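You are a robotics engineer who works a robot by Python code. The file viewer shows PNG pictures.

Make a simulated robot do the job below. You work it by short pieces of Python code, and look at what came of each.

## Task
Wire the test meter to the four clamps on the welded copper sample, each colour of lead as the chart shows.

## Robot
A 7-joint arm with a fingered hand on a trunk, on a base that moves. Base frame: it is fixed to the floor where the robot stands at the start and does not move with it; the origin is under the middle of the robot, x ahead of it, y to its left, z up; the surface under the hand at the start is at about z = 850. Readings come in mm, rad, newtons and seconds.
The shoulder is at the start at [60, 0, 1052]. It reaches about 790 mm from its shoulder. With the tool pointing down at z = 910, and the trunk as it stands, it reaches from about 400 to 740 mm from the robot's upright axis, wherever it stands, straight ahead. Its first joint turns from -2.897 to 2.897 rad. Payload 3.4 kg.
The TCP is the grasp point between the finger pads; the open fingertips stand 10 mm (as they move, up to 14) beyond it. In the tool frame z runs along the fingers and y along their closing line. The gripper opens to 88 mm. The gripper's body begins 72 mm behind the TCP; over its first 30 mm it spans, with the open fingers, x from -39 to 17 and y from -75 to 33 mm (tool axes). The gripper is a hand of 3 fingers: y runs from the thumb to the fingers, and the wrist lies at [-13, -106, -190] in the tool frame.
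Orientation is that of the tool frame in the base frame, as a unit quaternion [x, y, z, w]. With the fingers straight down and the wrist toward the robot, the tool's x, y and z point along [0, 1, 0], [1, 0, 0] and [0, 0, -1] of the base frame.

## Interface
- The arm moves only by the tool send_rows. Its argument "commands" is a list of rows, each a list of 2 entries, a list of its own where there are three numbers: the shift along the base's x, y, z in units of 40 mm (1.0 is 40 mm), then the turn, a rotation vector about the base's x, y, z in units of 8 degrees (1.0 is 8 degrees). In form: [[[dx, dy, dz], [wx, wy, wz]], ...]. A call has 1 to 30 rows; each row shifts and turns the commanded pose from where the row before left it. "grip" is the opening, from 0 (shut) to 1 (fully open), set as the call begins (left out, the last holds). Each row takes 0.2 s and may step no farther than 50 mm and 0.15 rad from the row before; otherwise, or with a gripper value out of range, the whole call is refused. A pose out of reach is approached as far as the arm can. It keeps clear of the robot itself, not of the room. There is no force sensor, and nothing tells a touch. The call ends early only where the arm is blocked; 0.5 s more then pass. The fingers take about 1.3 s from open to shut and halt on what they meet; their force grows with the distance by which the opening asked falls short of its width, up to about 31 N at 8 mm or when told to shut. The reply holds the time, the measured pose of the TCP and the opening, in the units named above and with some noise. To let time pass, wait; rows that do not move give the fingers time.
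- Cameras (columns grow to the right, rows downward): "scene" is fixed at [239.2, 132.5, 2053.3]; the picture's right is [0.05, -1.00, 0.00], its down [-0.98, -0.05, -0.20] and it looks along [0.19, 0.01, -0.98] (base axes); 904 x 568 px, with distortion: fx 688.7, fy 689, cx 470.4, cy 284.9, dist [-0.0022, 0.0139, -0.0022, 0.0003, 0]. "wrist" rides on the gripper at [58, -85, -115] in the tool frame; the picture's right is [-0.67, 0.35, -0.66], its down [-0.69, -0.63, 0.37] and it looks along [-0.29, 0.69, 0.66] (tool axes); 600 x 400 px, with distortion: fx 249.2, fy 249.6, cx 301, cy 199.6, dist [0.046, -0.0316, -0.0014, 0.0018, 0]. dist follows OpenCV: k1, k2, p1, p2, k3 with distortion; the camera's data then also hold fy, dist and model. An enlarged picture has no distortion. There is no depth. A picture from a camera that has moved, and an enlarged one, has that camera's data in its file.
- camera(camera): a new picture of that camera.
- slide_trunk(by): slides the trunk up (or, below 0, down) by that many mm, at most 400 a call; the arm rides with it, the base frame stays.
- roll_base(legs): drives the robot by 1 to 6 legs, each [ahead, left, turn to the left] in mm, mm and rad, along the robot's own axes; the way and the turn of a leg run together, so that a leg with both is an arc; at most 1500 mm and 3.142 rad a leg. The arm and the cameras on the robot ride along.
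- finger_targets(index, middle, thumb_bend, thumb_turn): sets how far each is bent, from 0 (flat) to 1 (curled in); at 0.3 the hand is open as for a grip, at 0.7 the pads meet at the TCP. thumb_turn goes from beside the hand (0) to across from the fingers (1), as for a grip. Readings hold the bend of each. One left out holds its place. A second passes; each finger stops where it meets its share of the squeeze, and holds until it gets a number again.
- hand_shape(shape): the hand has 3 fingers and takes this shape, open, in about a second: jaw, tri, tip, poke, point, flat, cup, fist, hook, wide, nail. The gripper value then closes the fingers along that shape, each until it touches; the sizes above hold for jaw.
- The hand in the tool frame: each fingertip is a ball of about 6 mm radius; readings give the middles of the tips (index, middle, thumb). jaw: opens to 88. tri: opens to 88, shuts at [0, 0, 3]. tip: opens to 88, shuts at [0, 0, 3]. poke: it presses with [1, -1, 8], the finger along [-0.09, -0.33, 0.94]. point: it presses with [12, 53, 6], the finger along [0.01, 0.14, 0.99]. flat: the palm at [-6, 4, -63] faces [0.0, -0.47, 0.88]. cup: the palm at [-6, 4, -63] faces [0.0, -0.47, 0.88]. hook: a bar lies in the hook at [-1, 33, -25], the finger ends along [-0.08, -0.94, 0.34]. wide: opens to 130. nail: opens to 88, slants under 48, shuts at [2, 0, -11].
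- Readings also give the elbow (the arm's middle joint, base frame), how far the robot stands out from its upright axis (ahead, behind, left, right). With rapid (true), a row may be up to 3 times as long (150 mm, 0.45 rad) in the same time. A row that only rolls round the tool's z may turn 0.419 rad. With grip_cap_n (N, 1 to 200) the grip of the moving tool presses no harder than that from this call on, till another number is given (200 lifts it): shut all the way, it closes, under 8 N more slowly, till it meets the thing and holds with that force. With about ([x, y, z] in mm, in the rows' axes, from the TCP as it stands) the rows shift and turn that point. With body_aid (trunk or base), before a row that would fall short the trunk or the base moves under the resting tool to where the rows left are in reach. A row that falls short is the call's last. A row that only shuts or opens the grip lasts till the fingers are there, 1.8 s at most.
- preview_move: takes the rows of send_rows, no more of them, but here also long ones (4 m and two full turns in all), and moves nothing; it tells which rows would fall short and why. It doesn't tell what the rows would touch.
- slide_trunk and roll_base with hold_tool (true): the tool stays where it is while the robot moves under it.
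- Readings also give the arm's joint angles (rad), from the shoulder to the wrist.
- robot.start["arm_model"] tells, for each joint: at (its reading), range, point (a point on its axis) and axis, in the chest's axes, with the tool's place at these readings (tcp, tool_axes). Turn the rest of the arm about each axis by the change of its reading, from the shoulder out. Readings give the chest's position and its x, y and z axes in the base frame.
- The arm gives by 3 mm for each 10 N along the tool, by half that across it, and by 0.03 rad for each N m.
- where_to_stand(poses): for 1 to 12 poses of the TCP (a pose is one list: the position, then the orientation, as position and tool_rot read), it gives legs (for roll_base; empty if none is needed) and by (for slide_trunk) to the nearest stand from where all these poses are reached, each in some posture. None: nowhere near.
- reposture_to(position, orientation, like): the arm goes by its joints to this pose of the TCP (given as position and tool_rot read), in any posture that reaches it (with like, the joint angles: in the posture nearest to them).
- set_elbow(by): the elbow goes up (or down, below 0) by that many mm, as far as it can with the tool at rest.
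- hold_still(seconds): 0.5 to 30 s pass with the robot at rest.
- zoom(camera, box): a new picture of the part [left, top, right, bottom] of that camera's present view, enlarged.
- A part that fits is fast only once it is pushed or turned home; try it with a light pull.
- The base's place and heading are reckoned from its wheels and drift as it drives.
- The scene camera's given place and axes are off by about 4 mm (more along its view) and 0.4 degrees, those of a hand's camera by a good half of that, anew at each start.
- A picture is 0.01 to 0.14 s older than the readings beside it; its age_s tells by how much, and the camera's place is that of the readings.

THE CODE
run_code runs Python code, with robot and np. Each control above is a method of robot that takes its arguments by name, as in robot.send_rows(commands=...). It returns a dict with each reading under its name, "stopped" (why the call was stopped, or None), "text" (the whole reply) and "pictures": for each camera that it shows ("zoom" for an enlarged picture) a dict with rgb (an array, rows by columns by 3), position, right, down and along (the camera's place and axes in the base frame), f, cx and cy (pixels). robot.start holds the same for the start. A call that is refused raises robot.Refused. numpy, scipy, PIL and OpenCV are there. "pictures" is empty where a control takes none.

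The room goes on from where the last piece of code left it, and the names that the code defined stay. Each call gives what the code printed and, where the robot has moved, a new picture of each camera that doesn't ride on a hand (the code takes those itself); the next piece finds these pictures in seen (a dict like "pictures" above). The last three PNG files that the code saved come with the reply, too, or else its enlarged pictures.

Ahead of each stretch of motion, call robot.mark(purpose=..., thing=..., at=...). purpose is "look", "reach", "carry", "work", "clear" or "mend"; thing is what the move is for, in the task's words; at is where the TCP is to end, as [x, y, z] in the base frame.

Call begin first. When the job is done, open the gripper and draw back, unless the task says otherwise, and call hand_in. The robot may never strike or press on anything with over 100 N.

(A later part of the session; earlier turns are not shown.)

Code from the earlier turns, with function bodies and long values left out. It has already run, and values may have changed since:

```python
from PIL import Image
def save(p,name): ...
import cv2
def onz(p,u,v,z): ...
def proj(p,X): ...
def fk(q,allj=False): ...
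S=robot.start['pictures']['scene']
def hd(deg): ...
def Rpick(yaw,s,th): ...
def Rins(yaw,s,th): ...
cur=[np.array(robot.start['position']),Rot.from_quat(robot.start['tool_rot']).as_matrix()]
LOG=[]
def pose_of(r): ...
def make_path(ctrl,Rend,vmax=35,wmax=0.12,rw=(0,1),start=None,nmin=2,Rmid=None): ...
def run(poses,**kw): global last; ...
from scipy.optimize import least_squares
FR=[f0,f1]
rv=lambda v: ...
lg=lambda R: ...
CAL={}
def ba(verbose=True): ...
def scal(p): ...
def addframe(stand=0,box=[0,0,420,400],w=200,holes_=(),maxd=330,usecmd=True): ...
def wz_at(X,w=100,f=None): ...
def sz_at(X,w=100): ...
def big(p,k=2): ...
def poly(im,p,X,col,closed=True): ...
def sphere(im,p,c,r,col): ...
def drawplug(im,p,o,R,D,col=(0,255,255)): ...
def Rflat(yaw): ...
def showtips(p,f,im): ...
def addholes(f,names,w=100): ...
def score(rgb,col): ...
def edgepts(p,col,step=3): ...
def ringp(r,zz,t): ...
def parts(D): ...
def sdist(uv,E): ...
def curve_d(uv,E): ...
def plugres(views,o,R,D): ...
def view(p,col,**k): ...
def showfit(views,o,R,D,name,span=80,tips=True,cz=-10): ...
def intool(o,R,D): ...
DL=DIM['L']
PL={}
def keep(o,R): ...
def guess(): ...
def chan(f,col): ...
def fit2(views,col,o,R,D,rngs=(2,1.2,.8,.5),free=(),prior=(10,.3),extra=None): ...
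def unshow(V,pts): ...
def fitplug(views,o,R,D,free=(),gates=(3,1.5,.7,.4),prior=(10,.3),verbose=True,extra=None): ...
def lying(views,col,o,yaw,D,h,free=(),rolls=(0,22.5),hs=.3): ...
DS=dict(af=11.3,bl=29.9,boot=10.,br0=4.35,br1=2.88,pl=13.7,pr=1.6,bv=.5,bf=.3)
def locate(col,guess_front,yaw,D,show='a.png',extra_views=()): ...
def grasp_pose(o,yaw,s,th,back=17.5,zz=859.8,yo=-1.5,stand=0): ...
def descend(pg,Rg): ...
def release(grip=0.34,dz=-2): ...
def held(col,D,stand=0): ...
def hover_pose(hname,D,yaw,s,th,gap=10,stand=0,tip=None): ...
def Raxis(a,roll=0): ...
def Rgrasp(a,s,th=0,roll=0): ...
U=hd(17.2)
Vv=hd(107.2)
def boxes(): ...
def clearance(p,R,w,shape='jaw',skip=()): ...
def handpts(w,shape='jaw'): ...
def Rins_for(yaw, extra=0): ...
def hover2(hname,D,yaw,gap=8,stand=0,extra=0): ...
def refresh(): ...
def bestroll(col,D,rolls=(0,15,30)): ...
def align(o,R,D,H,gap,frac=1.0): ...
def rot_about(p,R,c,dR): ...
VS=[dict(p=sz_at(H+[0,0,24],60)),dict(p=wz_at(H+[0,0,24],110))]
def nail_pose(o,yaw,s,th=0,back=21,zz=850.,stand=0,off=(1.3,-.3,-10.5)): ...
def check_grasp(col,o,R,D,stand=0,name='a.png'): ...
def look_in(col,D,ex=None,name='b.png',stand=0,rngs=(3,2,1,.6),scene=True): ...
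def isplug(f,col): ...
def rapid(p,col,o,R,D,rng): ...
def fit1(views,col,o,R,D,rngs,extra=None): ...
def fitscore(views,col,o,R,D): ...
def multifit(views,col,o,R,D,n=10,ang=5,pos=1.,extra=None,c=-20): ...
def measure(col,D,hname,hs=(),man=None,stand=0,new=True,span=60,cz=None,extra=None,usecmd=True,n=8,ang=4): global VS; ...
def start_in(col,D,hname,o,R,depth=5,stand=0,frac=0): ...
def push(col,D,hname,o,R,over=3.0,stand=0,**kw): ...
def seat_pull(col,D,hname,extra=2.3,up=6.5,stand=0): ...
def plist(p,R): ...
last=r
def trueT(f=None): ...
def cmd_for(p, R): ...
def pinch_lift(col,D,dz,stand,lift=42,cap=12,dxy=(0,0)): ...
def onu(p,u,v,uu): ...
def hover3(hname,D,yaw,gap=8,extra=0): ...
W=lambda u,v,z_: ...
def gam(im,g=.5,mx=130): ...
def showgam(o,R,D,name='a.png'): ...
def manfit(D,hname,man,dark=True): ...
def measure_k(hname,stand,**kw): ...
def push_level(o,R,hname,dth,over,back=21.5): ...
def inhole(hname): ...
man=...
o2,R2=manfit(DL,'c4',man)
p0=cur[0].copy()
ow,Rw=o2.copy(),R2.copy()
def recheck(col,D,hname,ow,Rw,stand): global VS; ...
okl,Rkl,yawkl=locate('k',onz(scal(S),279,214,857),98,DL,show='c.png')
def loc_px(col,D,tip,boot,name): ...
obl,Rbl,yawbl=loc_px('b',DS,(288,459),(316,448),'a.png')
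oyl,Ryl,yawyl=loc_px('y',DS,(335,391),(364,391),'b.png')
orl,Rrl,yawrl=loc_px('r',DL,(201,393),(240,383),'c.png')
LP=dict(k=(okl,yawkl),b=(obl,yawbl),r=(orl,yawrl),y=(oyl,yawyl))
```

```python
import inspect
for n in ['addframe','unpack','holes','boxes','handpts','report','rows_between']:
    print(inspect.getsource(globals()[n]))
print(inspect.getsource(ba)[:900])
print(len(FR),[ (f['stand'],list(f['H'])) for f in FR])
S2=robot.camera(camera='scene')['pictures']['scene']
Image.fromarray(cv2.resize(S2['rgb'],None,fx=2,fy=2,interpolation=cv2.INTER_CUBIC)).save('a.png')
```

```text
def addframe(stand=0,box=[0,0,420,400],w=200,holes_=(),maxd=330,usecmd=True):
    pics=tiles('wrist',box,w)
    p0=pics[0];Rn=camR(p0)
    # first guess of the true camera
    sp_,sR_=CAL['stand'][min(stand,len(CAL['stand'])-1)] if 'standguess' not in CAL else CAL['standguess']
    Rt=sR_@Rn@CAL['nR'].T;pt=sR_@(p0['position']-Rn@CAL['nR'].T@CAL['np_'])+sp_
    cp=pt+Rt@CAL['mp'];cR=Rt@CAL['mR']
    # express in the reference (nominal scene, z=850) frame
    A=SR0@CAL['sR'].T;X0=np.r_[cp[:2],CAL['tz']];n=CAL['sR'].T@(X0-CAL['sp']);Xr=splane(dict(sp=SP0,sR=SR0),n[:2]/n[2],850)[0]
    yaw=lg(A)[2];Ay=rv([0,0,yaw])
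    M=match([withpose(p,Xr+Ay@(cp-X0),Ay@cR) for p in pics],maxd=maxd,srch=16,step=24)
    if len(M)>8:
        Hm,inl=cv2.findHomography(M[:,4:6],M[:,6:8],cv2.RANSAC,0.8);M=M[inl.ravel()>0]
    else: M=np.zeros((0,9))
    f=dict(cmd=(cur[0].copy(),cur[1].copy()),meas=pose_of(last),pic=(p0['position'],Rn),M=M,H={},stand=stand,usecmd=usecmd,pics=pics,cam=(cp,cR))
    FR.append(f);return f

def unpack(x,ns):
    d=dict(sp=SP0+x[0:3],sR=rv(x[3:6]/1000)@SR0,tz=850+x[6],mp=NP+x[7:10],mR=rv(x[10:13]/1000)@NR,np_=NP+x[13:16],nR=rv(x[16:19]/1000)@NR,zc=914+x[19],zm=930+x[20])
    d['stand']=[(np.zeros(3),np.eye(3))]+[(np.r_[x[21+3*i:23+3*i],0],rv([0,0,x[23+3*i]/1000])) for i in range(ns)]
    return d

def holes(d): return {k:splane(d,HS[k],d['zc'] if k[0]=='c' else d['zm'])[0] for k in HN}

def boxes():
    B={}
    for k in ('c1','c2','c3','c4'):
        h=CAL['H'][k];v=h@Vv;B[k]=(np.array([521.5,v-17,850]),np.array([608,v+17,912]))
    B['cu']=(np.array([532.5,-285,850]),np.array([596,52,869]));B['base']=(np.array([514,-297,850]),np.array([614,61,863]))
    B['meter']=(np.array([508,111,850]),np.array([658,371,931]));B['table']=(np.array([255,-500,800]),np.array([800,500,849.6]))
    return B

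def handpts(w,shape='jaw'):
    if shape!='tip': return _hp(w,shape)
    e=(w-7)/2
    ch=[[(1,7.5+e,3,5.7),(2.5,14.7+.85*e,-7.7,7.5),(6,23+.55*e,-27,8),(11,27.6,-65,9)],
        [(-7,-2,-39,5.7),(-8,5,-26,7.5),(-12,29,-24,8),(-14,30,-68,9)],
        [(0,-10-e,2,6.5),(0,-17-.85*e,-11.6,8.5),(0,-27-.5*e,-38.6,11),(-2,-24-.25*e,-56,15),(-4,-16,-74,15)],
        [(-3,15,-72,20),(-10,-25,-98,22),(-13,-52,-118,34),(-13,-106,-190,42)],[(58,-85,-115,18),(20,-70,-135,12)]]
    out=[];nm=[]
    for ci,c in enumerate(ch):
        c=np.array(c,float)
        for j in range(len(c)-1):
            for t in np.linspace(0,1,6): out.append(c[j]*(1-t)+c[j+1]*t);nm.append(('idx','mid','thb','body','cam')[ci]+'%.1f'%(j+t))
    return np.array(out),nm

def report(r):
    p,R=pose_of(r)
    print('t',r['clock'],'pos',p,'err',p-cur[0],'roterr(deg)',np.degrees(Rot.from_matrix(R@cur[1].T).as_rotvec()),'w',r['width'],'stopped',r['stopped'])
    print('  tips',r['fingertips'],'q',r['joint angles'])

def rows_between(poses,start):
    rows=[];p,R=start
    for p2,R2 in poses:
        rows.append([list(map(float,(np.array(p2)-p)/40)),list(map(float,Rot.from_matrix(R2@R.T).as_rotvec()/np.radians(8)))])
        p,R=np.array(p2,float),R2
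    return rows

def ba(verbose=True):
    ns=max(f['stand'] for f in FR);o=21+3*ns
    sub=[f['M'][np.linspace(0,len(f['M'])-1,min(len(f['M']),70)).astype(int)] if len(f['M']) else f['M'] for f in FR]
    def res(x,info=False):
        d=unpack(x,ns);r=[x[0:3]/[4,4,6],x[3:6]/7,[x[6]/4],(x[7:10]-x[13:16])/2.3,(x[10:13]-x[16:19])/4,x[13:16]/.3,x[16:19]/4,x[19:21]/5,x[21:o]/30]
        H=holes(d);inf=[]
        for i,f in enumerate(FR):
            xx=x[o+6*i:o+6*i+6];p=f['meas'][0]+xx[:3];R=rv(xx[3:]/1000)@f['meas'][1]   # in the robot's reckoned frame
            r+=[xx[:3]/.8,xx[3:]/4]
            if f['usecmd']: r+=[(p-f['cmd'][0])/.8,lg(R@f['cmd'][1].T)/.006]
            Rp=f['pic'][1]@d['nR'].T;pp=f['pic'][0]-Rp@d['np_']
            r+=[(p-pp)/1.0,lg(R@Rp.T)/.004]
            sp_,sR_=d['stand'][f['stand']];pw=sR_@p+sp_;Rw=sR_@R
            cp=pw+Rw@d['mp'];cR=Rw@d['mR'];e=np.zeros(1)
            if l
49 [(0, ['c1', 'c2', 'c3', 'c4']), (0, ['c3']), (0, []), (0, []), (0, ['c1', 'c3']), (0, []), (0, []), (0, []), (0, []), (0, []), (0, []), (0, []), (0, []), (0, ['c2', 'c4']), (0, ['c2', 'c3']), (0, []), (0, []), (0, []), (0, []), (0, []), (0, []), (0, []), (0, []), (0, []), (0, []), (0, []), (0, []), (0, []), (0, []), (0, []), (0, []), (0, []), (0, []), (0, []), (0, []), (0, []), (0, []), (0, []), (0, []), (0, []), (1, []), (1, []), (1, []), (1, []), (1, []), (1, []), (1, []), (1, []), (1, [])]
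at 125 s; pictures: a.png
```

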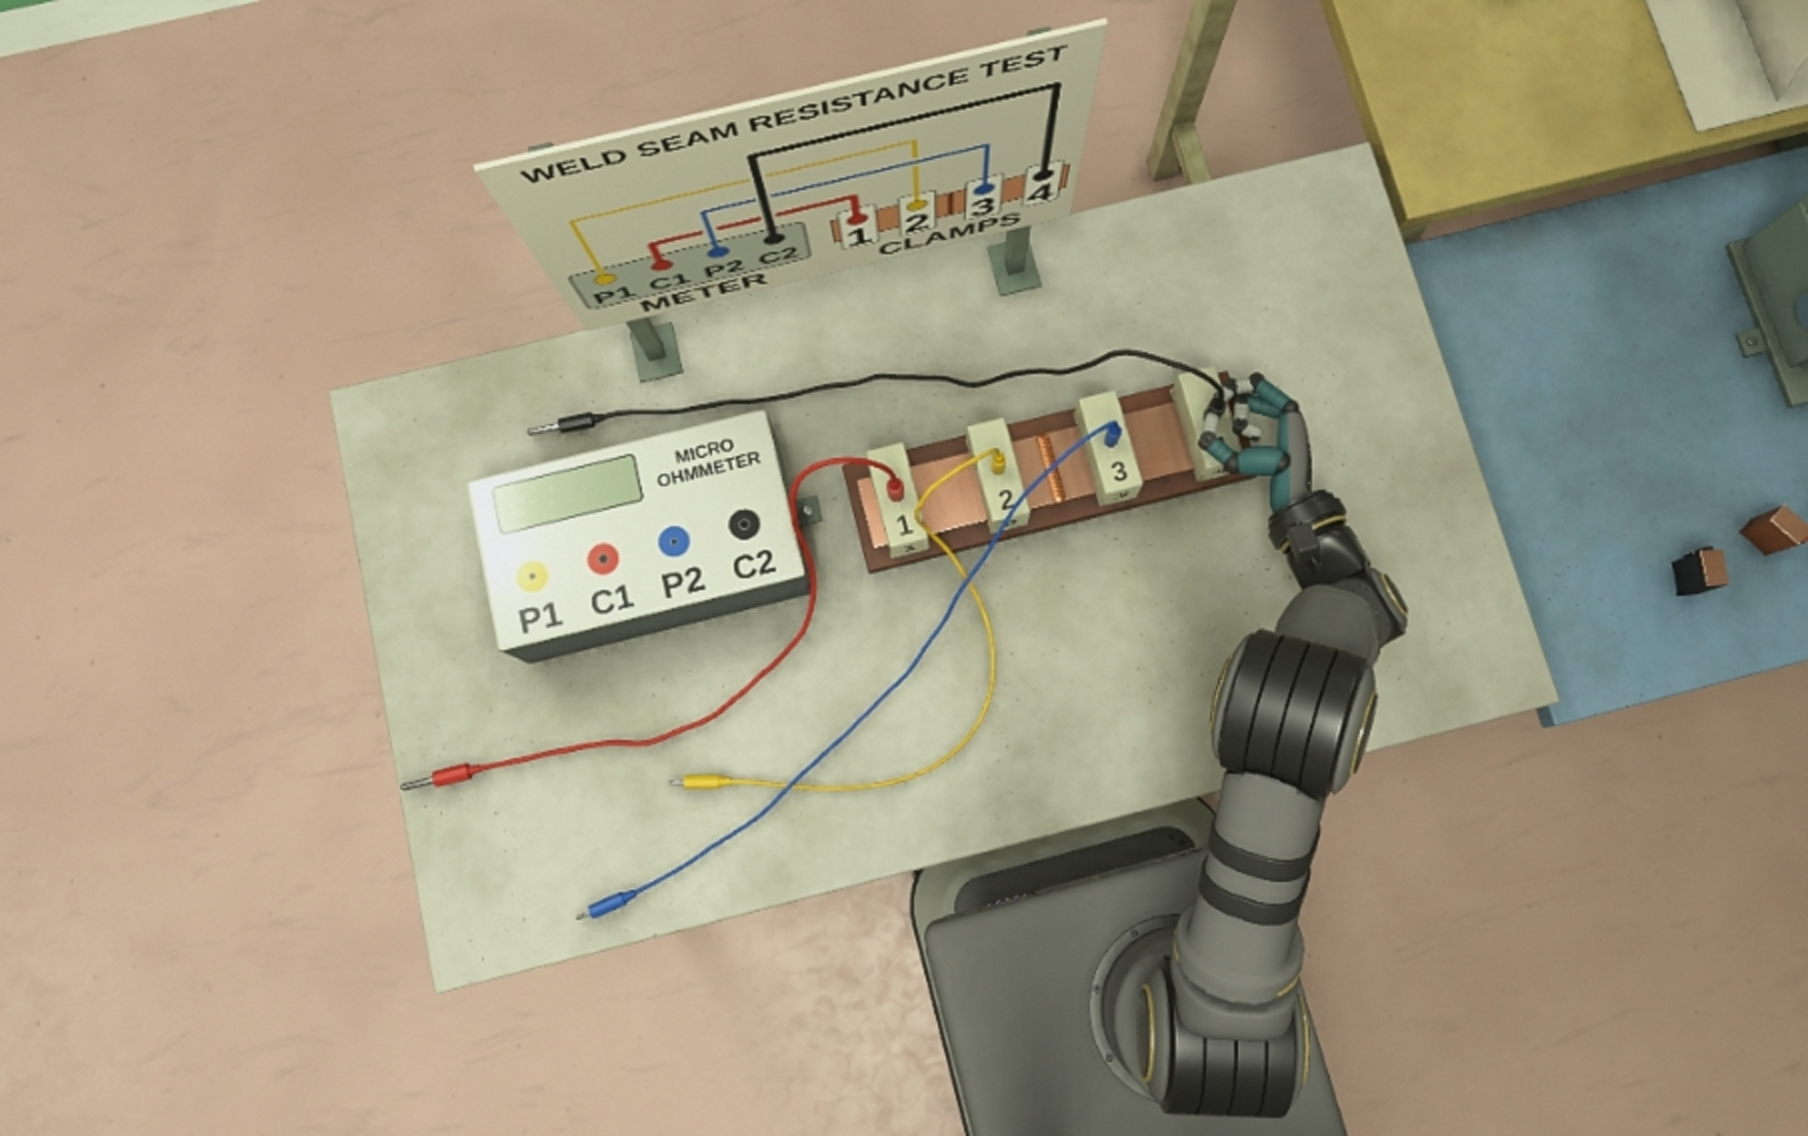

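```python
okl,Rkl,yawkl=locate('k',okl,yawkl,DL,show='a.png')
print(okl,yawkl,okl@U,okl@Vv)
_boxes=boxes
def boxes():
    B=_boxes();B['board']=(np.array([748,-182,955]),np.array([760,244,1250]));B['foot']=(np.array([737,179,850]),np.array([785,223,858]));B['post']=(np.array([750,190,850]),np.array([775,212,960]))
    return B
def pickw(o,yaw,th,back=21,zz=849,off=(1.3,-.3,-10.5)):
    Rg=Rpick(yaw,1,th);c=o-back*hd(yaw)-Rg@np.array(off);c[2]=zz;return c,Rg
for th in (5,10,15):
    p,R=pickw(okl,yawkl,th);print(th,p,'wrist',p+R@[-13,-106,-190])
    for dz in (-3,40,80,120,160): print('  ',dz,{k:v for k,v in clearance(p+[0,0,dz],R,26,'nail').items() if k in('meter','board','foot','post')})
```

```text
o [594.73 497.99 857.24] axis [-0.263, 0.965, 0.004] tip [586.88 526.84 857.36] sd [0.16 0.1  0.4 ] [(176, 0.06)] {}
o [594.78 498.   857.24] axis [-0.262, 0.965, 0.004] tip [586.95 526.86 857.36] sd [0.16 0.1  0.4 ] [(174, 0.05)] {}
[594.78 498.   857.24] 105.16746685602735 715.4385064015115 299.84857734091
5 [600.66 477.44 849.  ] wrist [ 506.07  421.23 1037.14]
   -3 {'meter': (-2.5, 'body1.8'), 'board': (27.4, 'body0.2'), 'foot': (33.8, 'mid2.0'), 'post': (36.9, 'mid3.0')}
   40 {'meter': (7.2, 'thb2.0'), 'board': (5.1, 'mid3.0'), 'foot': (59.3, 'mid2.0'), 'post': (36.9, 'mid3.0')}
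   80 {'meter': (17.4, 'thb1.0'), 'board': (5.1, 'mid3.0'), 'foot': (92.9, 'idx0.0'), 'post': (41.9, 'mid2.4')}
   120 {'meter': (49.0, 'thb1.0'), 'board': (5.1, 'mid3.0'), 'foot': (127.8, 'idx0.0'), 'post': (52.8, 'mid2.0')}
   160 {'meter': (87.1, 'thb1.0'), 'board': (5.1, 'mid3.0'), 'foot': (164.9, 'idx0.0'), 'post': (80.6, 'mid2.0')}
10 [600.42 478.33 849.  ] wrist [ 510.09  406.4  1033.86]
   -3 {'meter': (-4.8, 'body1.8'), 'board': (26.0, 'body0.2'), 'foot': (32.5, 'mid2.0'), 'post': (32.2, 'mid3.0')}
   40 {'meter': (7.1, 'thb2.0'), 'board': (0.7, 'mid3.0'), 'foot': (57.7, 'mid2.0'), 'post': (32.2, 'mid3.0')}
   80 {'meter': (17.3, 'thb1.0'), 'board': (0.6, 'mid3.0'), 'foot': (92.6, 'mid2.0'), 'post': (39.2, 'mid2.4')}
   120 {'meter': (48.8, 'thb1.0'), 'board': (0.6, 'mid3.0'), 'foot': (127.8, 'idx0.0'), 'post': (51.3, 'mid2.0')}
   160 {'meter': (86.9, 'thb1.0'), 'board': (0.6, 'mid3.0'), 'foot': (165.0, 'idx0.0'), 'post': (78.9, 'mid2.0')}
15 [600.18 479.22 849.  ] wrist [ 514.02  391.9  1029.16]
   -3 {'meter': (-8.1, 'body2.0'), 'board': (25.7, 'body0.2'), 'foot': (31.2, 'mid2.2'), 'post': (27.7, 'mid3.0')}
   40 {'meter': (7.0, 'thb2.0'), 'board': (-2.0, 'mid3.0'), 'foot': (56.0, 'mid2.0'), 'post': (27.7, 'mid3.0')}
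   80 {'meter': (17.2, 'thb1.0'), 'board': (-3.2, 'mid3.0'), 'foot': (90.9, 'mid2.0'), 'post': (35.7, 'mid2.6')}
   120 {'meter': (48.6, 'thb1.0'), 'board': (-3.2, 'mid3.0'), 'foot': (127.8, 'idx0.0'), 'post': (49.8, 'mid2.0')}
   160 {'meter': (86.7, 'thb1.0'), 'board': (-3.2, 'mid3.0'), 'foot': (164.9, 'idx0.0'), 'post': (77.2, 'mid2.0')}
at 125 s; pictures: a.png
```

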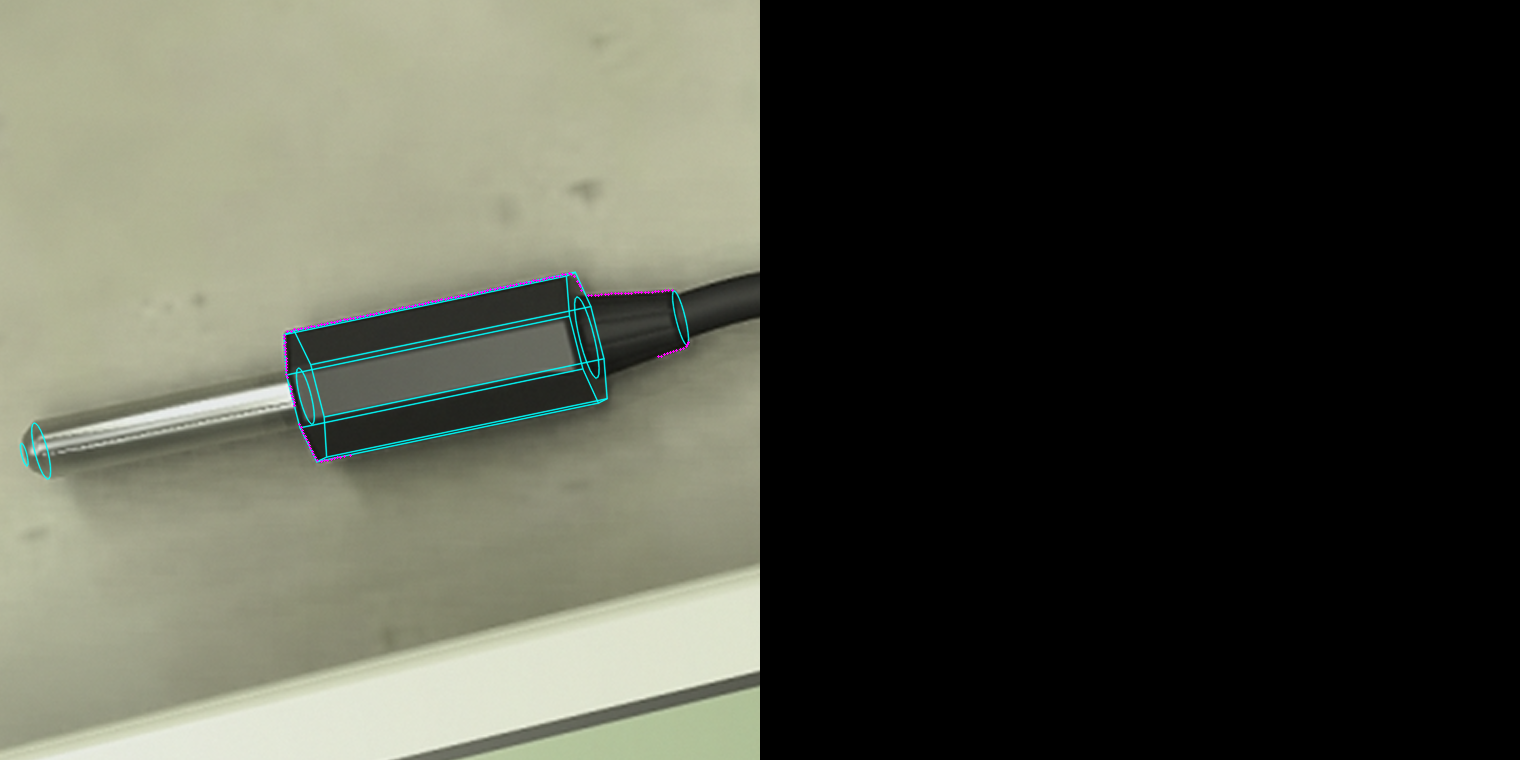

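```python
pT,RT=trueT()
c=pT+RT@[-10,-35,-70]
p=sz_at(c,170);q=big(p);im=q['rgb'].copy()
print(im.shape)
for x_ in (-10,):
  for y in range(-100,61,20):
    pts=np.array([proj(q,pT+RT@[x_,y,z]) for z in (0,-160)]).astype(int);cv2.line(im,tuple(pts[0]),tuple(pts[1]),(255,255,0),1);cv2.putText(im,str(y),tuple(pts[0]),0,.5,(255,0,0),1)
  for z in range(0,-161,-20):
    pts=np.array([proj(q,pT+RT@[x_,y,z]) for y in (-100,60)]).astype(int);cv2.line(im,tuple(pts[0]),tuple(pts[1]),(255,255,0),1);cv2.putText(im,str(z),tuple(pts[1]),0,.5,(255,0,0),1)
Image.fromarray(im).save('a.png')
d=RT.T@(c-CAL['sp']);print(d/np.linalg.norm(d))
```

```text
(1142, 1808, 3)
[-0.94  0.35  0.05]
at 125 s; pictures: a.png
```

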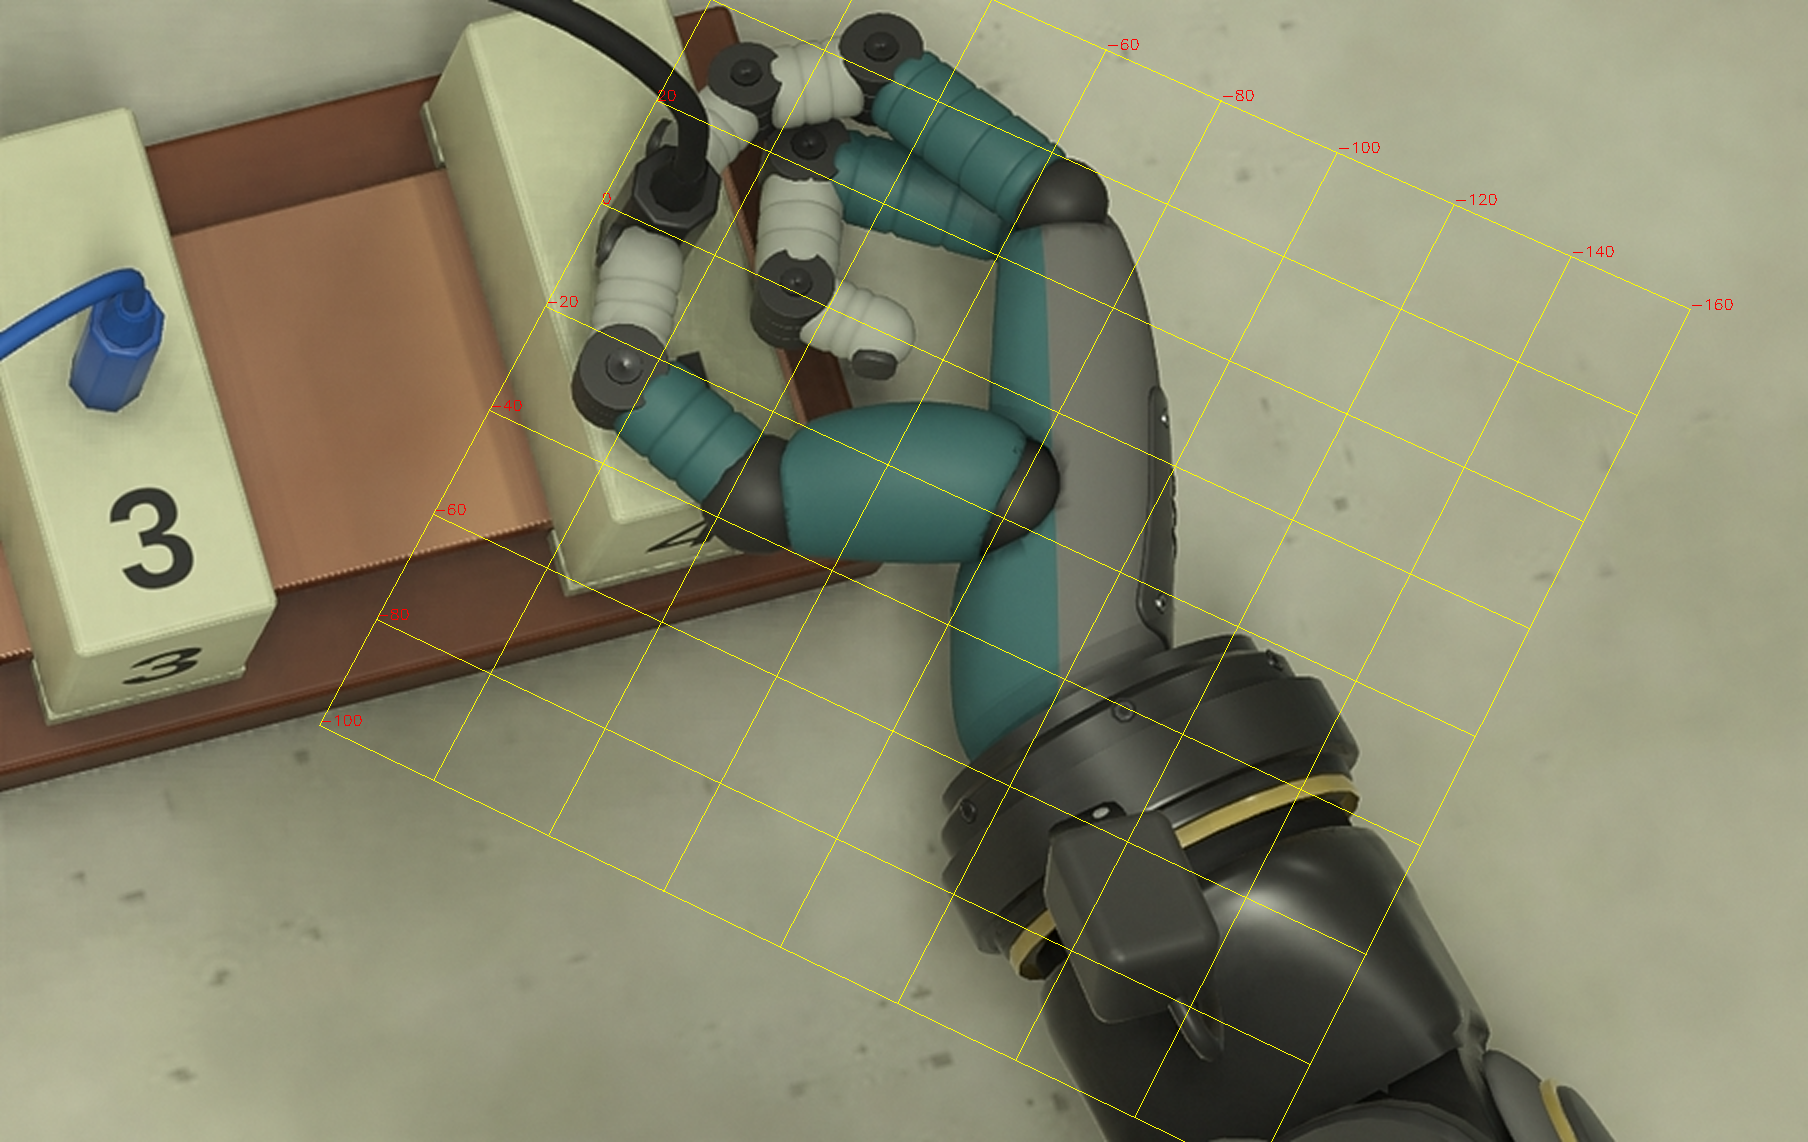

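```python
import types
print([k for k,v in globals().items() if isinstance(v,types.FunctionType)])
am=robot.start['arm_model'];print(am)
```

```text
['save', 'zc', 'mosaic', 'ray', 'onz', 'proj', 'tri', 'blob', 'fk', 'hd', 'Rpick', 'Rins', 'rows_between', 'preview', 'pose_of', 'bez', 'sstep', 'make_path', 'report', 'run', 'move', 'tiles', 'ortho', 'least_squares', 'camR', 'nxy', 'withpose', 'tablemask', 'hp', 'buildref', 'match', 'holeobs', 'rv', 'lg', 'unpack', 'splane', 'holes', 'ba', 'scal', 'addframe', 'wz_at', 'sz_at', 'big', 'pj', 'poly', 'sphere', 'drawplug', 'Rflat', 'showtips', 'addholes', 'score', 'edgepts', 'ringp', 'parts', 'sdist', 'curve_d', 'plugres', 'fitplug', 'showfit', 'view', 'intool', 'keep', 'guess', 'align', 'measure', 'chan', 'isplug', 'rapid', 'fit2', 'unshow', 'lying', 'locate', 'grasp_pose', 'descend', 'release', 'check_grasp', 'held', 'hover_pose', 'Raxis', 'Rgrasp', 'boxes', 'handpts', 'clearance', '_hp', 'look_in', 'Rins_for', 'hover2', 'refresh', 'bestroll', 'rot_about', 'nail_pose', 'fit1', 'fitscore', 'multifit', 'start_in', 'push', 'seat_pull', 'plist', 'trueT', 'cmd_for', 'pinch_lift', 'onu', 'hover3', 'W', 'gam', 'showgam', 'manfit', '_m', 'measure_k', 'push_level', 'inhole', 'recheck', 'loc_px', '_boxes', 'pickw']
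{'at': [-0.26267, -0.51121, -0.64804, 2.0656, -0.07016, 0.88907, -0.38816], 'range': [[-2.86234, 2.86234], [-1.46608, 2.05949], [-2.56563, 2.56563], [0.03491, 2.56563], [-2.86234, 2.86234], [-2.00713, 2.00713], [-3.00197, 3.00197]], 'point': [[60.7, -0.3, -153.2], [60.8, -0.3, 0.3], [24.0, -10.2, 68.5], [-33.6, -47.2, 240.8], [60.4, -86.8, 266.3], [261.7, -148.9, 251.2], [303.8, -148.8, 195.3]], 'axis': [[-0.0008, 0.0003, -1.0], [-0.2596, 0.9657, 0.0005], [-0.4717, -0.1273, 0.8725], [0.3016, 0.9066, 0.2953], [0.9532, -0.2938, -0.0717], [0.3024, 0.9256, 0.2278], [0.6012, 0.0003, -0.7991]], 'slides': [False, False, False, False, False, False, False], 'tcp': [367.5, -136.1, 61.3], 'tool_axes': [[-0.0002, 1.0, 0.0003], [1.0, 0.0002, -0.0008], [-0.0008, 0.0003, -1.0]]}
at 125 s; pictures: none, as the robot has not moved
```

```python
AT=np.array(am['at']);PT=np.array(am['point']);AX=np.array(am['axis']);AX/=np.linalg.norm(AX,axis=1)[:,None];RG=np.array(am['range'])
def fkq(q,full=False):
    R=np.eye(3);t=np.zeros(3);pts=[]
    for i in range(7):
        pts.append(R@PT[i]+t)
        Ri=rv(AX[i]*(q[i]-AT[i]));t=R@(PT[i]-Ri@PT[i])+t;R=R@Ri
    p=R@np.array(am['tcp'])+t;Rt=R@np.array(am['tool_axes']).T
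    return (p,Rt,np.array(pts)) if full else (p,Rt)
q=np.array(last['joint angles']);p,R=fkq(q);Cp=np.array(last['chest position']);Ca=np.array(last['chest axes']).T
print(Cp+Ca@p,last['position'],np.degrees(lg(Ca@R@pose_of(last)[1].T)))
def chest(u,v,h=0.313,z=1052.4): return W(u,v,z),rv([0,0,h])
def ikpath(poses,q0,ch):
    q=np.array(q0,float);out=[]
    for pw,Rw in poses:
        pt=ch[1].T@(pw-ch[0]);Rt=ch[1].T@Rw;qp=q.copy()
        def res(x):
            p,R=fkq(x);return np.r_[(p-pt),lg(R@Rt.T)*300,(x-qp)*1.0]
        s=least_squares(res,np.clip(q,RG[:,0]+.021,RG[:,1]-.021),bounds=(RG[:,0]+.02,RG[:,1]-.02));q=s.x;out.append((q.copy(),np.linalg.norm(s.fun[:6])))
    return out
def rollpick(o,yaw,th,roll,back=21,zz=849,off=(1.3,-.3,-10.5)):
    Rg=rv(hd(yaw)*np.radians(roll))@Rpick(yaw,1,th);c=o-back*hd(yaw)-Rg@np.array(off);c[2]=zz;return c,Rg
p,R=rollpick(okl,yawkl,10,5);print(p,R,(p+R@[-13,-106,-190])@U)
for u0,v0 in ((38,60),(38,90),(38,120),(42,150)):
    ch=chest(u0,v0)
    st=(cur[0]+W(u0-35,v0+96,0),cur[1])
    path=make_path([st[0]+[-30,-50,150],p+[-60,0,200],p],R,start=st,rw=(0.1,.8))
    o_=ikpath(path,last['joint angles'],ch);print(u0,v0,np.round(o_[-1][0],2),max(e for _,e in o_))
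```

```text
[620.73 -69.35 928.41] [619.3, -69.1, 928.0] [0.13 0.09 0.05]
[599.53 478.09 849.  ] [[-0.24  0.96 -0.13]
 [ 0.95  0.26  0.15]
 [ 0.17 -0.09 -0.98]] 623.0379989040991
38 60 [-0.8   1.43 -1.28  0.97 -1.57 -0.85  2.98] 16.591601316411467
38 90 [-0.75  1.44 -1.3   0.94 -1.57 -0.89  2.98] 4.430542491146224
38 120 [-0.59  1.22 -0.83  0.97 -2.05 -0.7   2.98] 0.00551826803914471
42 150 [-0.46  1.09 -0.59  1.06 -2.26 -0.6   2.95] 0.0032459464932405547
at 125 s; pictures: none, as the robot has not moved
```

```python
for i,r in enumerate(LOG):
    if 'joint angles' in r:
        p,R=pose_of(r);print(i,r['clock'],np.round(p),'z',np.round(R[:,2],2),'y',np.round(R[:,1],2),r['joint angles'],r['width'])
```

```text
0 2.5 [506. -81. 905.] z [ 0.03 -0.1  -0.99] y [ 0.94  0.35 -0.01] [-0.36, 0.428, -0.752, 2.014, 1.326, 0.581, -1.74] 35.3
1 3.9 [507. -79. 862.] z [ 0.03 -0.1  -0.99] y [ 0.94  0.35 -0.01] [-0.302, 0.539, -0.681, 2.026, 1.557, 0.572, -1.948] 35.3
2 5.5 [507. -79. 861.] z [ 0.03 -0.1  -0.99] y [ 0.94  0.35 -0.01] [-0.298, 0.545, -0.677, 2.025, 1.564, 0.571, -1.955] 12.1
3 10.5 [534. 181. 972.] z [ 0.34  0.93 -0.11] y [ 0.94 -0.34  0.  ] [-0.459, 0.585, -0.344, 2.213, 2.702, 1.225, -1.311] 6.4
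4 11.6 [533. 181. 962.] z [ 0.34  0.93 -0.15] y [ 0.94 -0.34 -0.02] [-0.464, 0.581, -0.351, 2.218, 2.688, 1.182, -1.316] 6.4
5 13.2 [532. 181. 954.] z [ 0.33  0.93 -0.13] y [ 0.94 -0.34 -0.03] [-0.454, 0.618, -0.337, 2.206, 2.697, 1.208, -1.299] 6.4
6 15.2 [533. 179. 931.] z [ 0.34  0.93 -0.12] y [ 0.94 -0.34 -0.03] [-0.436, 0.714, -0.316, 2.175, 2.73, 1.274, -1.321] 6.1
7 16.1 [533. 180. 928.] z [ 0.34  0.93 -0.13] y [ 0.94 -0.34 -0.03] [-0.436, 0.723, -0.314, 2.171, 2.733, 1.279, -1.325] 6.1
8 16.5 [533. 181. 927.] z [ 0.34  0.93 -0.13] y [ 0.94 -0.34 -0.03] [-0.435, 0.73, -0.312, 2.169, 2.737, 1.283, -1.326] 6.1
9 17.6 [533. 180. 928.] z [ 0.34  0.93 -0.13] y [ 0.94 -0.34 -0.04] [-0.438, 0.703, -0.318, 2.18, 2.723, 1.258, -1.319] 6.3
10 18.8 [533. 182. 930.] z [ 0.34  0.93 -0.13] y [ 0.94 -0.34 -0.03] [-0.438, 0.709, -0.314, 2.176, 2.728, 1.265, -1.323] 29.3
11 23.5 [ 466. -293.  861.] z [ 0.03 -0.09 -1.  ] y [ 0.96  0.28 -0.  ] [0.208, 0.841, -0.798, 1.651, 1.491, 1.019, -2.028] 31.3
12 25.2 [ 465. -290.  861.] z [ 0.03 -0.09 -1.  ] y [ 0.96  0.28 -0.  ] [0.208, 0.841, -0.796, 1.656, 1.496, 1.016, -2.032] 7.7
13 29.9 [559.  96. 954.] z [ 0.37  0.92 -0.13] y [ 0.93 -0.37 -0.  ] [-0.248, 0.686, -0.391, 2.115, 2.512, 1.3, -1.227] 0.0
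14 32.7 [530.  97. 990.] z [ 0.33  0.26 -0.91] y [ 0.62 -0.79  0.  ] [-1.354, 0.344, -1.115, 1.991, 2.697, -0.445, -1.381] 61.1
15 44.3 [530.  31. 916.] z [ 0.34  0.26 -0.9 ] y [ 0.61 -0.79 -0.  ] [-1.023, 0.45, -0.937, 2.129, 2.466, -0.127, -1.169] 24.7
16 46.0 [507.  38. 937.] z [ 0.54  0.05 -0.84] y [ 0.35 -0.92  0.17] [-1.524, 0.724, -1.279, 2.206, 2.459, -0.286, -0.668] 24.6
17 50.7 [533.  40. 896.] z [ 0.54  0.05 -0.84] y [ 0.35 -0.92  0.17] [-1.335, 0.866, -1.105, 2.096, 2.414, -0.23, -0.529] 18.9
18 52.3 [538.  42. 882.] z [ 0.54  0.04 -0.84] y [ 0.34 -0.92  0.18] [-1.292, 0.92, -1.063, 2.053, 2.426, -0.227, -0.501] 18.8
19 53.4 [541.  43. 880.] z [ 0.54  0.04 -0.84] y [ 0.35 -0.92  0.18] [-1.288, 0.925, -1.061, 2.049, 2.426, -0.222, -0.499] 14.6
20 54.3 [541.  43. 880.] z [ 0.54  0.05 -0.84] y [ 0.35 -0.92  0.17] [-1.285, 0.923, -1.059, 2.047, 2.426, -0.222, -0.499] 14.4
21 56.1 [528.  42. 911.] z [ 0.54  0.05 -0.84] y [ 0.35 -0.92  0.17] [-1.367, 0.794, -1.129, 2.119, 2.374, -0.267, -0.538] 12.6
22 60.4 [557.  97. 949.] z [0.47 0.88 0.03] y [ 0.88 -0.47  0.04] [-0.375, 0.831, -0.443, 2.126, -0.339, -1.508, 1.943] 10.1
23 61.4 [560.  98. 942.] z [0.46 0.88 0.07] y [ 0.88 -0.47  0.06] [-0.353, 0.894, -0.41, 2.08, -0.302, -1.571, 1.932] 10.0
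24 63.1 [557.  96. 934.] z [0.46 0.88 0.08] y [ 0.88 -0.47  0.06] [-0.342, 0.92, -0.403, 2.073, -0.298, -1.59, 1.927] 9.7
25 64.5 [556.  97. 931.] z [0.46 0.89 0.01] y [ 0.88 -0.46  0.07] [-0.36, 0.897, -0.428, 2.096, -0.321, -1.55, 1.902] 8.3
26 67.0 [560. 102. 935.] z [ 0.46  0.88 -0.11] y [ 0.88 -0.47  0.  ] [-0.414, 0.773, -0.476, 2.147, -0.394, -1.347, 1.915] 21.0
27 68.4 [559. 102. 936.] z [ 0.46  0.88 -0.11] y [ 0.88 -0.47  0.  ] [-0.415, 0.773, -0.476, 2.147, -0.394, -1.346, 1.915] 6.0
28 70.0 [560. 106. 933.] z [ 0.46  0.88 -0.11] y [ 0.89 -0.47  0.01] [-0.412, 0.794, -0.464, 2.133, -0.38, -1.358, 1.906] 5.9
29 71.5 [558.  97. 937.] z [ 0.46  0.88 -0.11] y [ 0.88 -0.47 -0.  ] [-0.4, 0.771, -0.478, 2.149, -0.41, -1.353, 1.918] 23.8
30 73.4 [558.  97. 937.] z [ 0.46  0.88 -0.11] y [ 0.88 -0.47 -0.  ] [-0.4, 0.771, -0.478, 2.149, -0.41, -1.353, 1.918] 5.1
31 75.0 [559.  96. 930.] z [ 0.47  0.88 -0.11] y [ 0.88 -0.47  0.  ] [-0.412, 0.806, -0.489, 2.136, -0.389, -1.375, 1.923] 5.6
32 76.2 [559.  97. 929.] z [ 0.47  0.88 -0.11] y [ 0.88 -0.47 -0.  ] [-0.414, 0.796, -0.49, 2.142, -0.396, -1.365, 1.925] 5.3
33 77.3 [557.  97. 930.] z [ 0.47  0.88 -0.11] y [ 0.88 -0.47  0.  ] [-0.412, 0.798, -0.487, 2.142, -0.393, -1.368, 1.923] 25.6
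34 78.8 [528.  57. 984.] z [ 0.47  0.88 -0.11] y [ 0.88 -0.47  0.  ] [-0.386, 0.557, -0.611, 2.311, -0.599, -1.356, 1.962] 27.6
35 83.7 [ 371. -201.  853.] z [ 0.01 -0.03 -1.  ] y [0.96 0.29 0.  ] [-0.112, 0.63, -1.038, 2.215, -1.559, -1.045, 0.852] 23.6
36 84.5 [ 371. -201.  847.] z [ 0.01 -0.03 -1.  ] y [0.96 0.29 0.  ] [-0.096, 0.649, -1.018, 2.215, -1.534, -1.045, 0.831] 23.6
37 86.1 [ 371. -201.  847.] z [ 0.01 -0.03 -1.  ] y [0.96 0.29 0.  ] [-0.096, 0.649, -1.018, 2.215, -1.534, -1.045, 0.831] 7.0
38 88.3 [ 371. -201.  888.] z [ 0.01 -0.03 -1.  ] y [0.96 0.29 0.  ] [-0.216, 0.536, -1.162, 2.213, -1.682, -1.044, 0.963] 5.0
39 92.2 [595.  15. 954.] z [ 0.4   0.91 -0.04] y [ 0.9  -0.39  0.19] [-0.021, 0.908, -0.377, 1.841, -0.667, -1.513, 1.887] 5.3
40 94.0 [594.  13. 948.] z [ 0.37  0.92 -0.13] y [ 0.9  -0.39 -0.17] [-0.073, 0.771, -0.449, 1.89, -0.885, -1.227, 2.244] 5.3
41 95.5 [594.  14. 948.] z [0.38 0.93 0.01] y [ 0.92 -0.38 -0.07] [-0.012, 0.864, -0.375, 1.862, -0.764, -1.403, 2.149] 5.3
42 96.9 [593.  15. 942.] z [0.38 0.93 0.01] y [ 0.92 -0.38 -0.07] [-0.007, 0.887, -0.368, 1.854, -0.757, -1.41, 2.138] 5.4
43 98.3 [594.  14. 930.] z [0.38 0.92 0.01] y [ 0.92 -0.38 -0.07] [0.002, 0.923, -0.356, 1.834, -0.744, -1.424, 2.117] 5.3
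44 99.8 [592.  15. 933.] z [0.38 0.92 0.01] y [ 0.92 -0.38 -0.07] [0.003, 0.915, -0.356, 1.84, -0.752, -1.419, 2.122] 5.3
45 101.0 [592.  16. 933.] z [0.38 0.93 0.01] y [ 0.92 -0.38 -0.07] [0.003, 0.916, -0.354, 1.84, -0.749, -1.421, 2.121] 29.2
46 102.8 [573. -58. 998.] z [0.38 0.93 0.01] y [ 0.92 -0.38 -0.07] [0.089, 0.763, -0.492, 1.862, -0.941, -1.475, 2.29] 29.2
47 110.1 [759. -42. 848.] z [ 0.01 -0.03 -1.  ] y [ 0.96  0.29 -0.  ] [-0.051, 1.262, -0.902, 0.93, -1.737, -0.794, 2.208] 26.3
48 111.7 [758. -42. 846.] z [ 0.01 -0.03 -1.  ] y [ 0.96  0.29 -0.  ] [-0.051, 1.265, -0.901, 0.93, -1.733, -0.789, 2.204] 10.9
49 113.9 [759. -41. 888.] z [ 0.01 -0.03 -1.  ] y [ 0.96  0.29 -0.  ] [-0.065, 1.204, -0.946, 0.927, -1.778, -0.857, 2.258] 9.8
50 118.3 [620. -68. 972.] z [0.43 0.9  0.01] y [ 0.9  -0.43  0.01] [0.332, 0.745, -0.377, 2.039, -0.745, -1.477, 2.021] 9.7
51 119.4 [621. -66. 966.] z [0.43 0.89 0.12] y [ 0.9  -0.43 -0.02] [0.37, 0.815, -0.325, 2.007, -0.703, -1.548, 2.059] 9.7
52 120.9 [621. -67. 956.] z [0.43 0.89 0.12] y [ 0.9  -0.43 -0.02] [0.377, 0.848, -0.316, 1.993, -0.696, -1.562, 2.046] 9.7
53 122.9 [619. -69. 932.] z [ 0.44  0.9  -0.02] y [ 0.9  -0.44 -0.02] [0.353, 0.86, -0.356, 1.991, -0.731, -1.487, 1.986] 7.6
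54 123.9 [620. -69. 925.] z [ 0.43  0.89 -0.13] y [ 0.9  -0.43 -0.01] [0.298, 0.836, -0.415, 2.002, -0.754, -1.417, 1.963] 8.4
55 125.0 [619. -69. 928.] z [ 0.43  0.89 -0.13] y [ 0.9  -0.44 -0.02] [0.297, 0.812, -0.419, 2.018, -0.764, -1.403, 1.974] 7.9
at 125 s; pictures: none, as the robot has not moved
```

```python
def ik1(pw,Rw,qs,ch,q3=None):
    pt=ch[1].T@(pw-ch[0]);Rt=ch[1].T@Rw;qs=np.array(qs,float)
    def res(x):
        p,R=fkq(x);return np.r_[(p-pt),lg(R@Rt.T)*300,(x[2]-(q3 if q3 is not None else -0.6))*2,(x-qs)*.05]
    s=least_squares(res,np.clip(qs,RG[:,0]+.021,RG[:,1]-.021),bounds=(RG[:,0]+.02,RG[:,1]-.02));return s.x,np.linalg.norm(s.fun[:6])
def insw(h,d,th=10):
    R=Rins(d,1,th);return CAL['H'][h]+[0,0,21]+R@[-1.3,.3,10.5],R
def both(nm,pw,Rw,ch):
    out=[]
    for q5 in (-2.5,-1.3,0,1.3,2.5):
      for q6 in (-.8,.8):
        for q7 in (-2,0,2):
            q,e=ik1(pw,Rw,[-.6,.8,-.6,1.8,q5,q6,q7],ch)
            if e<.5 and not any(np.abs(q-o).max()<.3 for o in out): out.append(q)
    print(nm,[np.round(o,2).tolist() for o in sorted(out,key=lambda o:-o[5])])
chA=chest(38,120)
both('k',*rollpick(okl,yawkl,10,5),chA)
for d in (-15,-35,-55): both('C2 %d'%d,*insw('C2',d),chA)
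for ub,vb in ((-30,60),(-40,120)):
    ch=chest(ub,vb);print(ub,vb)
    both('b',*pickw(obl,yawbl,10),ch);both('r',*pickw(orl,yawrl,10),ch);both('y',*pickw(oyl,yawyl,10),ch)
    for h in ('P2','P1'):
        for d in (-15,-40): both(h+' %d'%d,*insw(h,d),ch)
```

```text
k [[-0.5, 1.14, -0.6, 0.97, 0.81, 0.62, -0.07], [-0.1, 1.07, 0.21, 0.97, 2.84, -0.54, -2.67], [-0.32, 1.07, -0.22, 0.97, -2.83, -0.54, -2.98], [-0.59, 1.21, -0.83, 0.97, -2.05, -0.7, 2.98]]
C2 -15 [[-0.72, 0.48, -0.6, 2.41, 0.07, -1.09, -1.22]]
C2 -35 [[-0.94, 0.55, -0.6, 2.29, -2.4, 0.95, 1.65], [-0.94, 0.55, -0.6, 2.29, 0.75, -0.95, -1.49]]
C2 -55 [[0.7, 1.99, 1.58, 2.05, 2.84, 1.95, -0.05], [-1.02, 0.69, -0.6, 2.05, -1.74, 0.94, 1.28], [-1.62, 1.65, -1.43, 2.04, -2.72, -0.19, 2.98], [-1.02, 0.69, -0.6, 2.05, 1.4, -0.94, -1.86]]
-30 60
b [[-1.5, 0.32, -0.6, 2.41, -2.06, 0.2, 2.9], [-1.75, 0.4, -0.86, 2.41, -2.4, 0.12, -2.98], [-1.92, 0.5, -1.04, 2.41, 2.84, 0.09, -1.86], [-1.5, 0.32, -0.6, 2.41, 1.08, -0.2, -0.24]]
r [[-1.29, 0.84, -0.6, 1.59, -0.04, 0.3, 1.09], [-1.21, 0.8, -0.48, 1.59, 2.84, -0.31, -1.86], [-1.38, 0.9, -0.73, 1.59, -2.84, -0.31, -2.32]]
y [[-1.18, 0.33, -0.6, 2.39, -1.84, 0.22, 2.75], [-1.54, 0.47, -0.97, 2.39, -2.28, 0.07, -2.98], [-1.62, 0.54, -1.06, 2.39, 2.84, 0.05, -1.78], [-1.18, 0.33, -0.6, 2.39, 1.3, -0.22, -0.39]]
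P2 -15 [[-0.96, 0.72, -0.6, 1.99, -2.69, 0.81, 1.81], [-0.96, 0.72, -0.6, 1.99, 0.45, -0.81, -1.33]]
P2 -40 [[0.34, 2.01, 1.74, 1.7, 2.84, 1.66, -0.09], [-1.06, 0.88, -0.6, 1.7, -1.73, 0.78, 1.17], [-1.06, 0.88, -0.6, 1.7, 1.41, -0.78, -1.97]]
P1 -15 [[-1.15, 0.89, -0.6, 1.67, -2.21, 0.66, 1.48], [-1.15, 0.89, -0.6, 1.67, 0.93, -0.66, -1.66]]
P1 -40 [[-0.14, 1.92, 1.85, 1.22, 2.84, 1.66, -0.01], [-1.14, 1.11, -0.6, 1.22, -1.26, 0.87, 0.75], [-1.45, 1.82, -1.71, 1.22, -2.56, -0.64, 2.98], [-1.14, 1.11, -0.6, 1.22, 1.88, -0.87, -2.39]]
-40 120
b []
r [[-1.22, 0.73, -0.6, 1.78, 0.0, 0.17, 0.93], [-1.15, 0.7, -0.51, 1.78, 2.84, -0.17, -1.95], [-1.28, 0.76, -0.67, 1.78, -2.84, -0.17, -2.47]]
y [[-0.73, 0.24, -0.36, 2.47, -2.31, 0.24, 2.98], [-1.07, 0.29, -0.7, 2.47, -2.57, 0.19, -2.98], [-1.41, 0.44, -1.05, 2.47, 2.84, 0.16, -2.0], [-0.98, 0.27, -0.6, 2.47, 0.68, -0.2, 0.04]]
P2 -15 [[-0.81, 0.69, -0.6, 2.04, 0.23, -0.87, -1.21]]
P2 -40 [[-0.95, 0.82, -0.6, 1.81, -1.97, 0.76, 1.35], [-0.95, 0.82, -0.6, 1.81, 1.17, -0.76, -1.79]]
P1 -15 [[-1.05, 0.82, -0.6, 1.81, -2.47, 0.71, 1.67], [-1.05, 0.82, -0.6, 1.81, 0.67, -0.71, -1.47]]
P1 -40 [[0.09, 1.97, 1.8, 1.44, 2.84, 1.65, -0.05], [-1.1, 1.0, -0.6, 1.44, -1.48, 0.8, 0.94], [-1.48, 1.74, -1.57, 1.44, -2.68, -0.41, 2.98], [-1.1, 1.0, -0.6, 1.44, 1.66, -0.8, -2.2]]
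at 125 s; pictures: none, as the robot has not moved
```

```python
zt=cur[1][:,2].copy();zt[2]=0;zt/=np.linalg.norm(zt)
p1=cur[0]+[0,0,-1.8];pe=p1-62*zt+[-10,0,150]
robot.mark(purpose='clear',thing='black lead plug in clamp 4',at=[float(x) for x in pe])
release(0.35,-1.8)
path=make_path([p1-30*zt+[0,0,8],p1-58*zt+[0,-12,40],pe],cur[1],vmax=30)
for pp,_ in path: print(np.round(pp-p1,1),end=' ')
print()
run(path,grip=0.35)
p=sz_at(CAL['H']['c4']+[0,0,20],110);save(p,'a.png')
```

```text
t 126.9 pos [619.5 -69.3 926.8] err [-1.21  0.05 -0.11] roterr(deg) [-0.1   0.09  0.  ] w 31.7 stopped None
  tips [[0.6, 22.3, -11.1], [-7.2, -3.0, -40.0], [1.1, -22.5, -11.0]] q [0.298, 0.817, -0.417, 2.016, -0.763, -1.407, 1.97]
[-4.  -8.6  3.3] [-11.3 -25.   14.6] [-19.  -41.2  36.7] [-24.8 -50.8  62.9] [-29.5 -55.6  90.6] [-33.4 -57.  118.8] [-35.9 -56.5 140.1] [-36.9 -55.8 150. ] 
t 129.0 pos [ 582.6 -125.4 1076.9] err [-1.17 -0.21 -0.01] roterr(deg) [-0.26  0.18 -0.06] w 31.7 stopped None
  tips [[0.6, 22.3, -11.1], [-7.2, -3.0, -40.0], [1.1, -22.5, -11.0]] q [0.318, 0.328, -0.614, 2.117, -1.155, -1.274, 2.278]
at 129 s; pictures: scene, a.png
```

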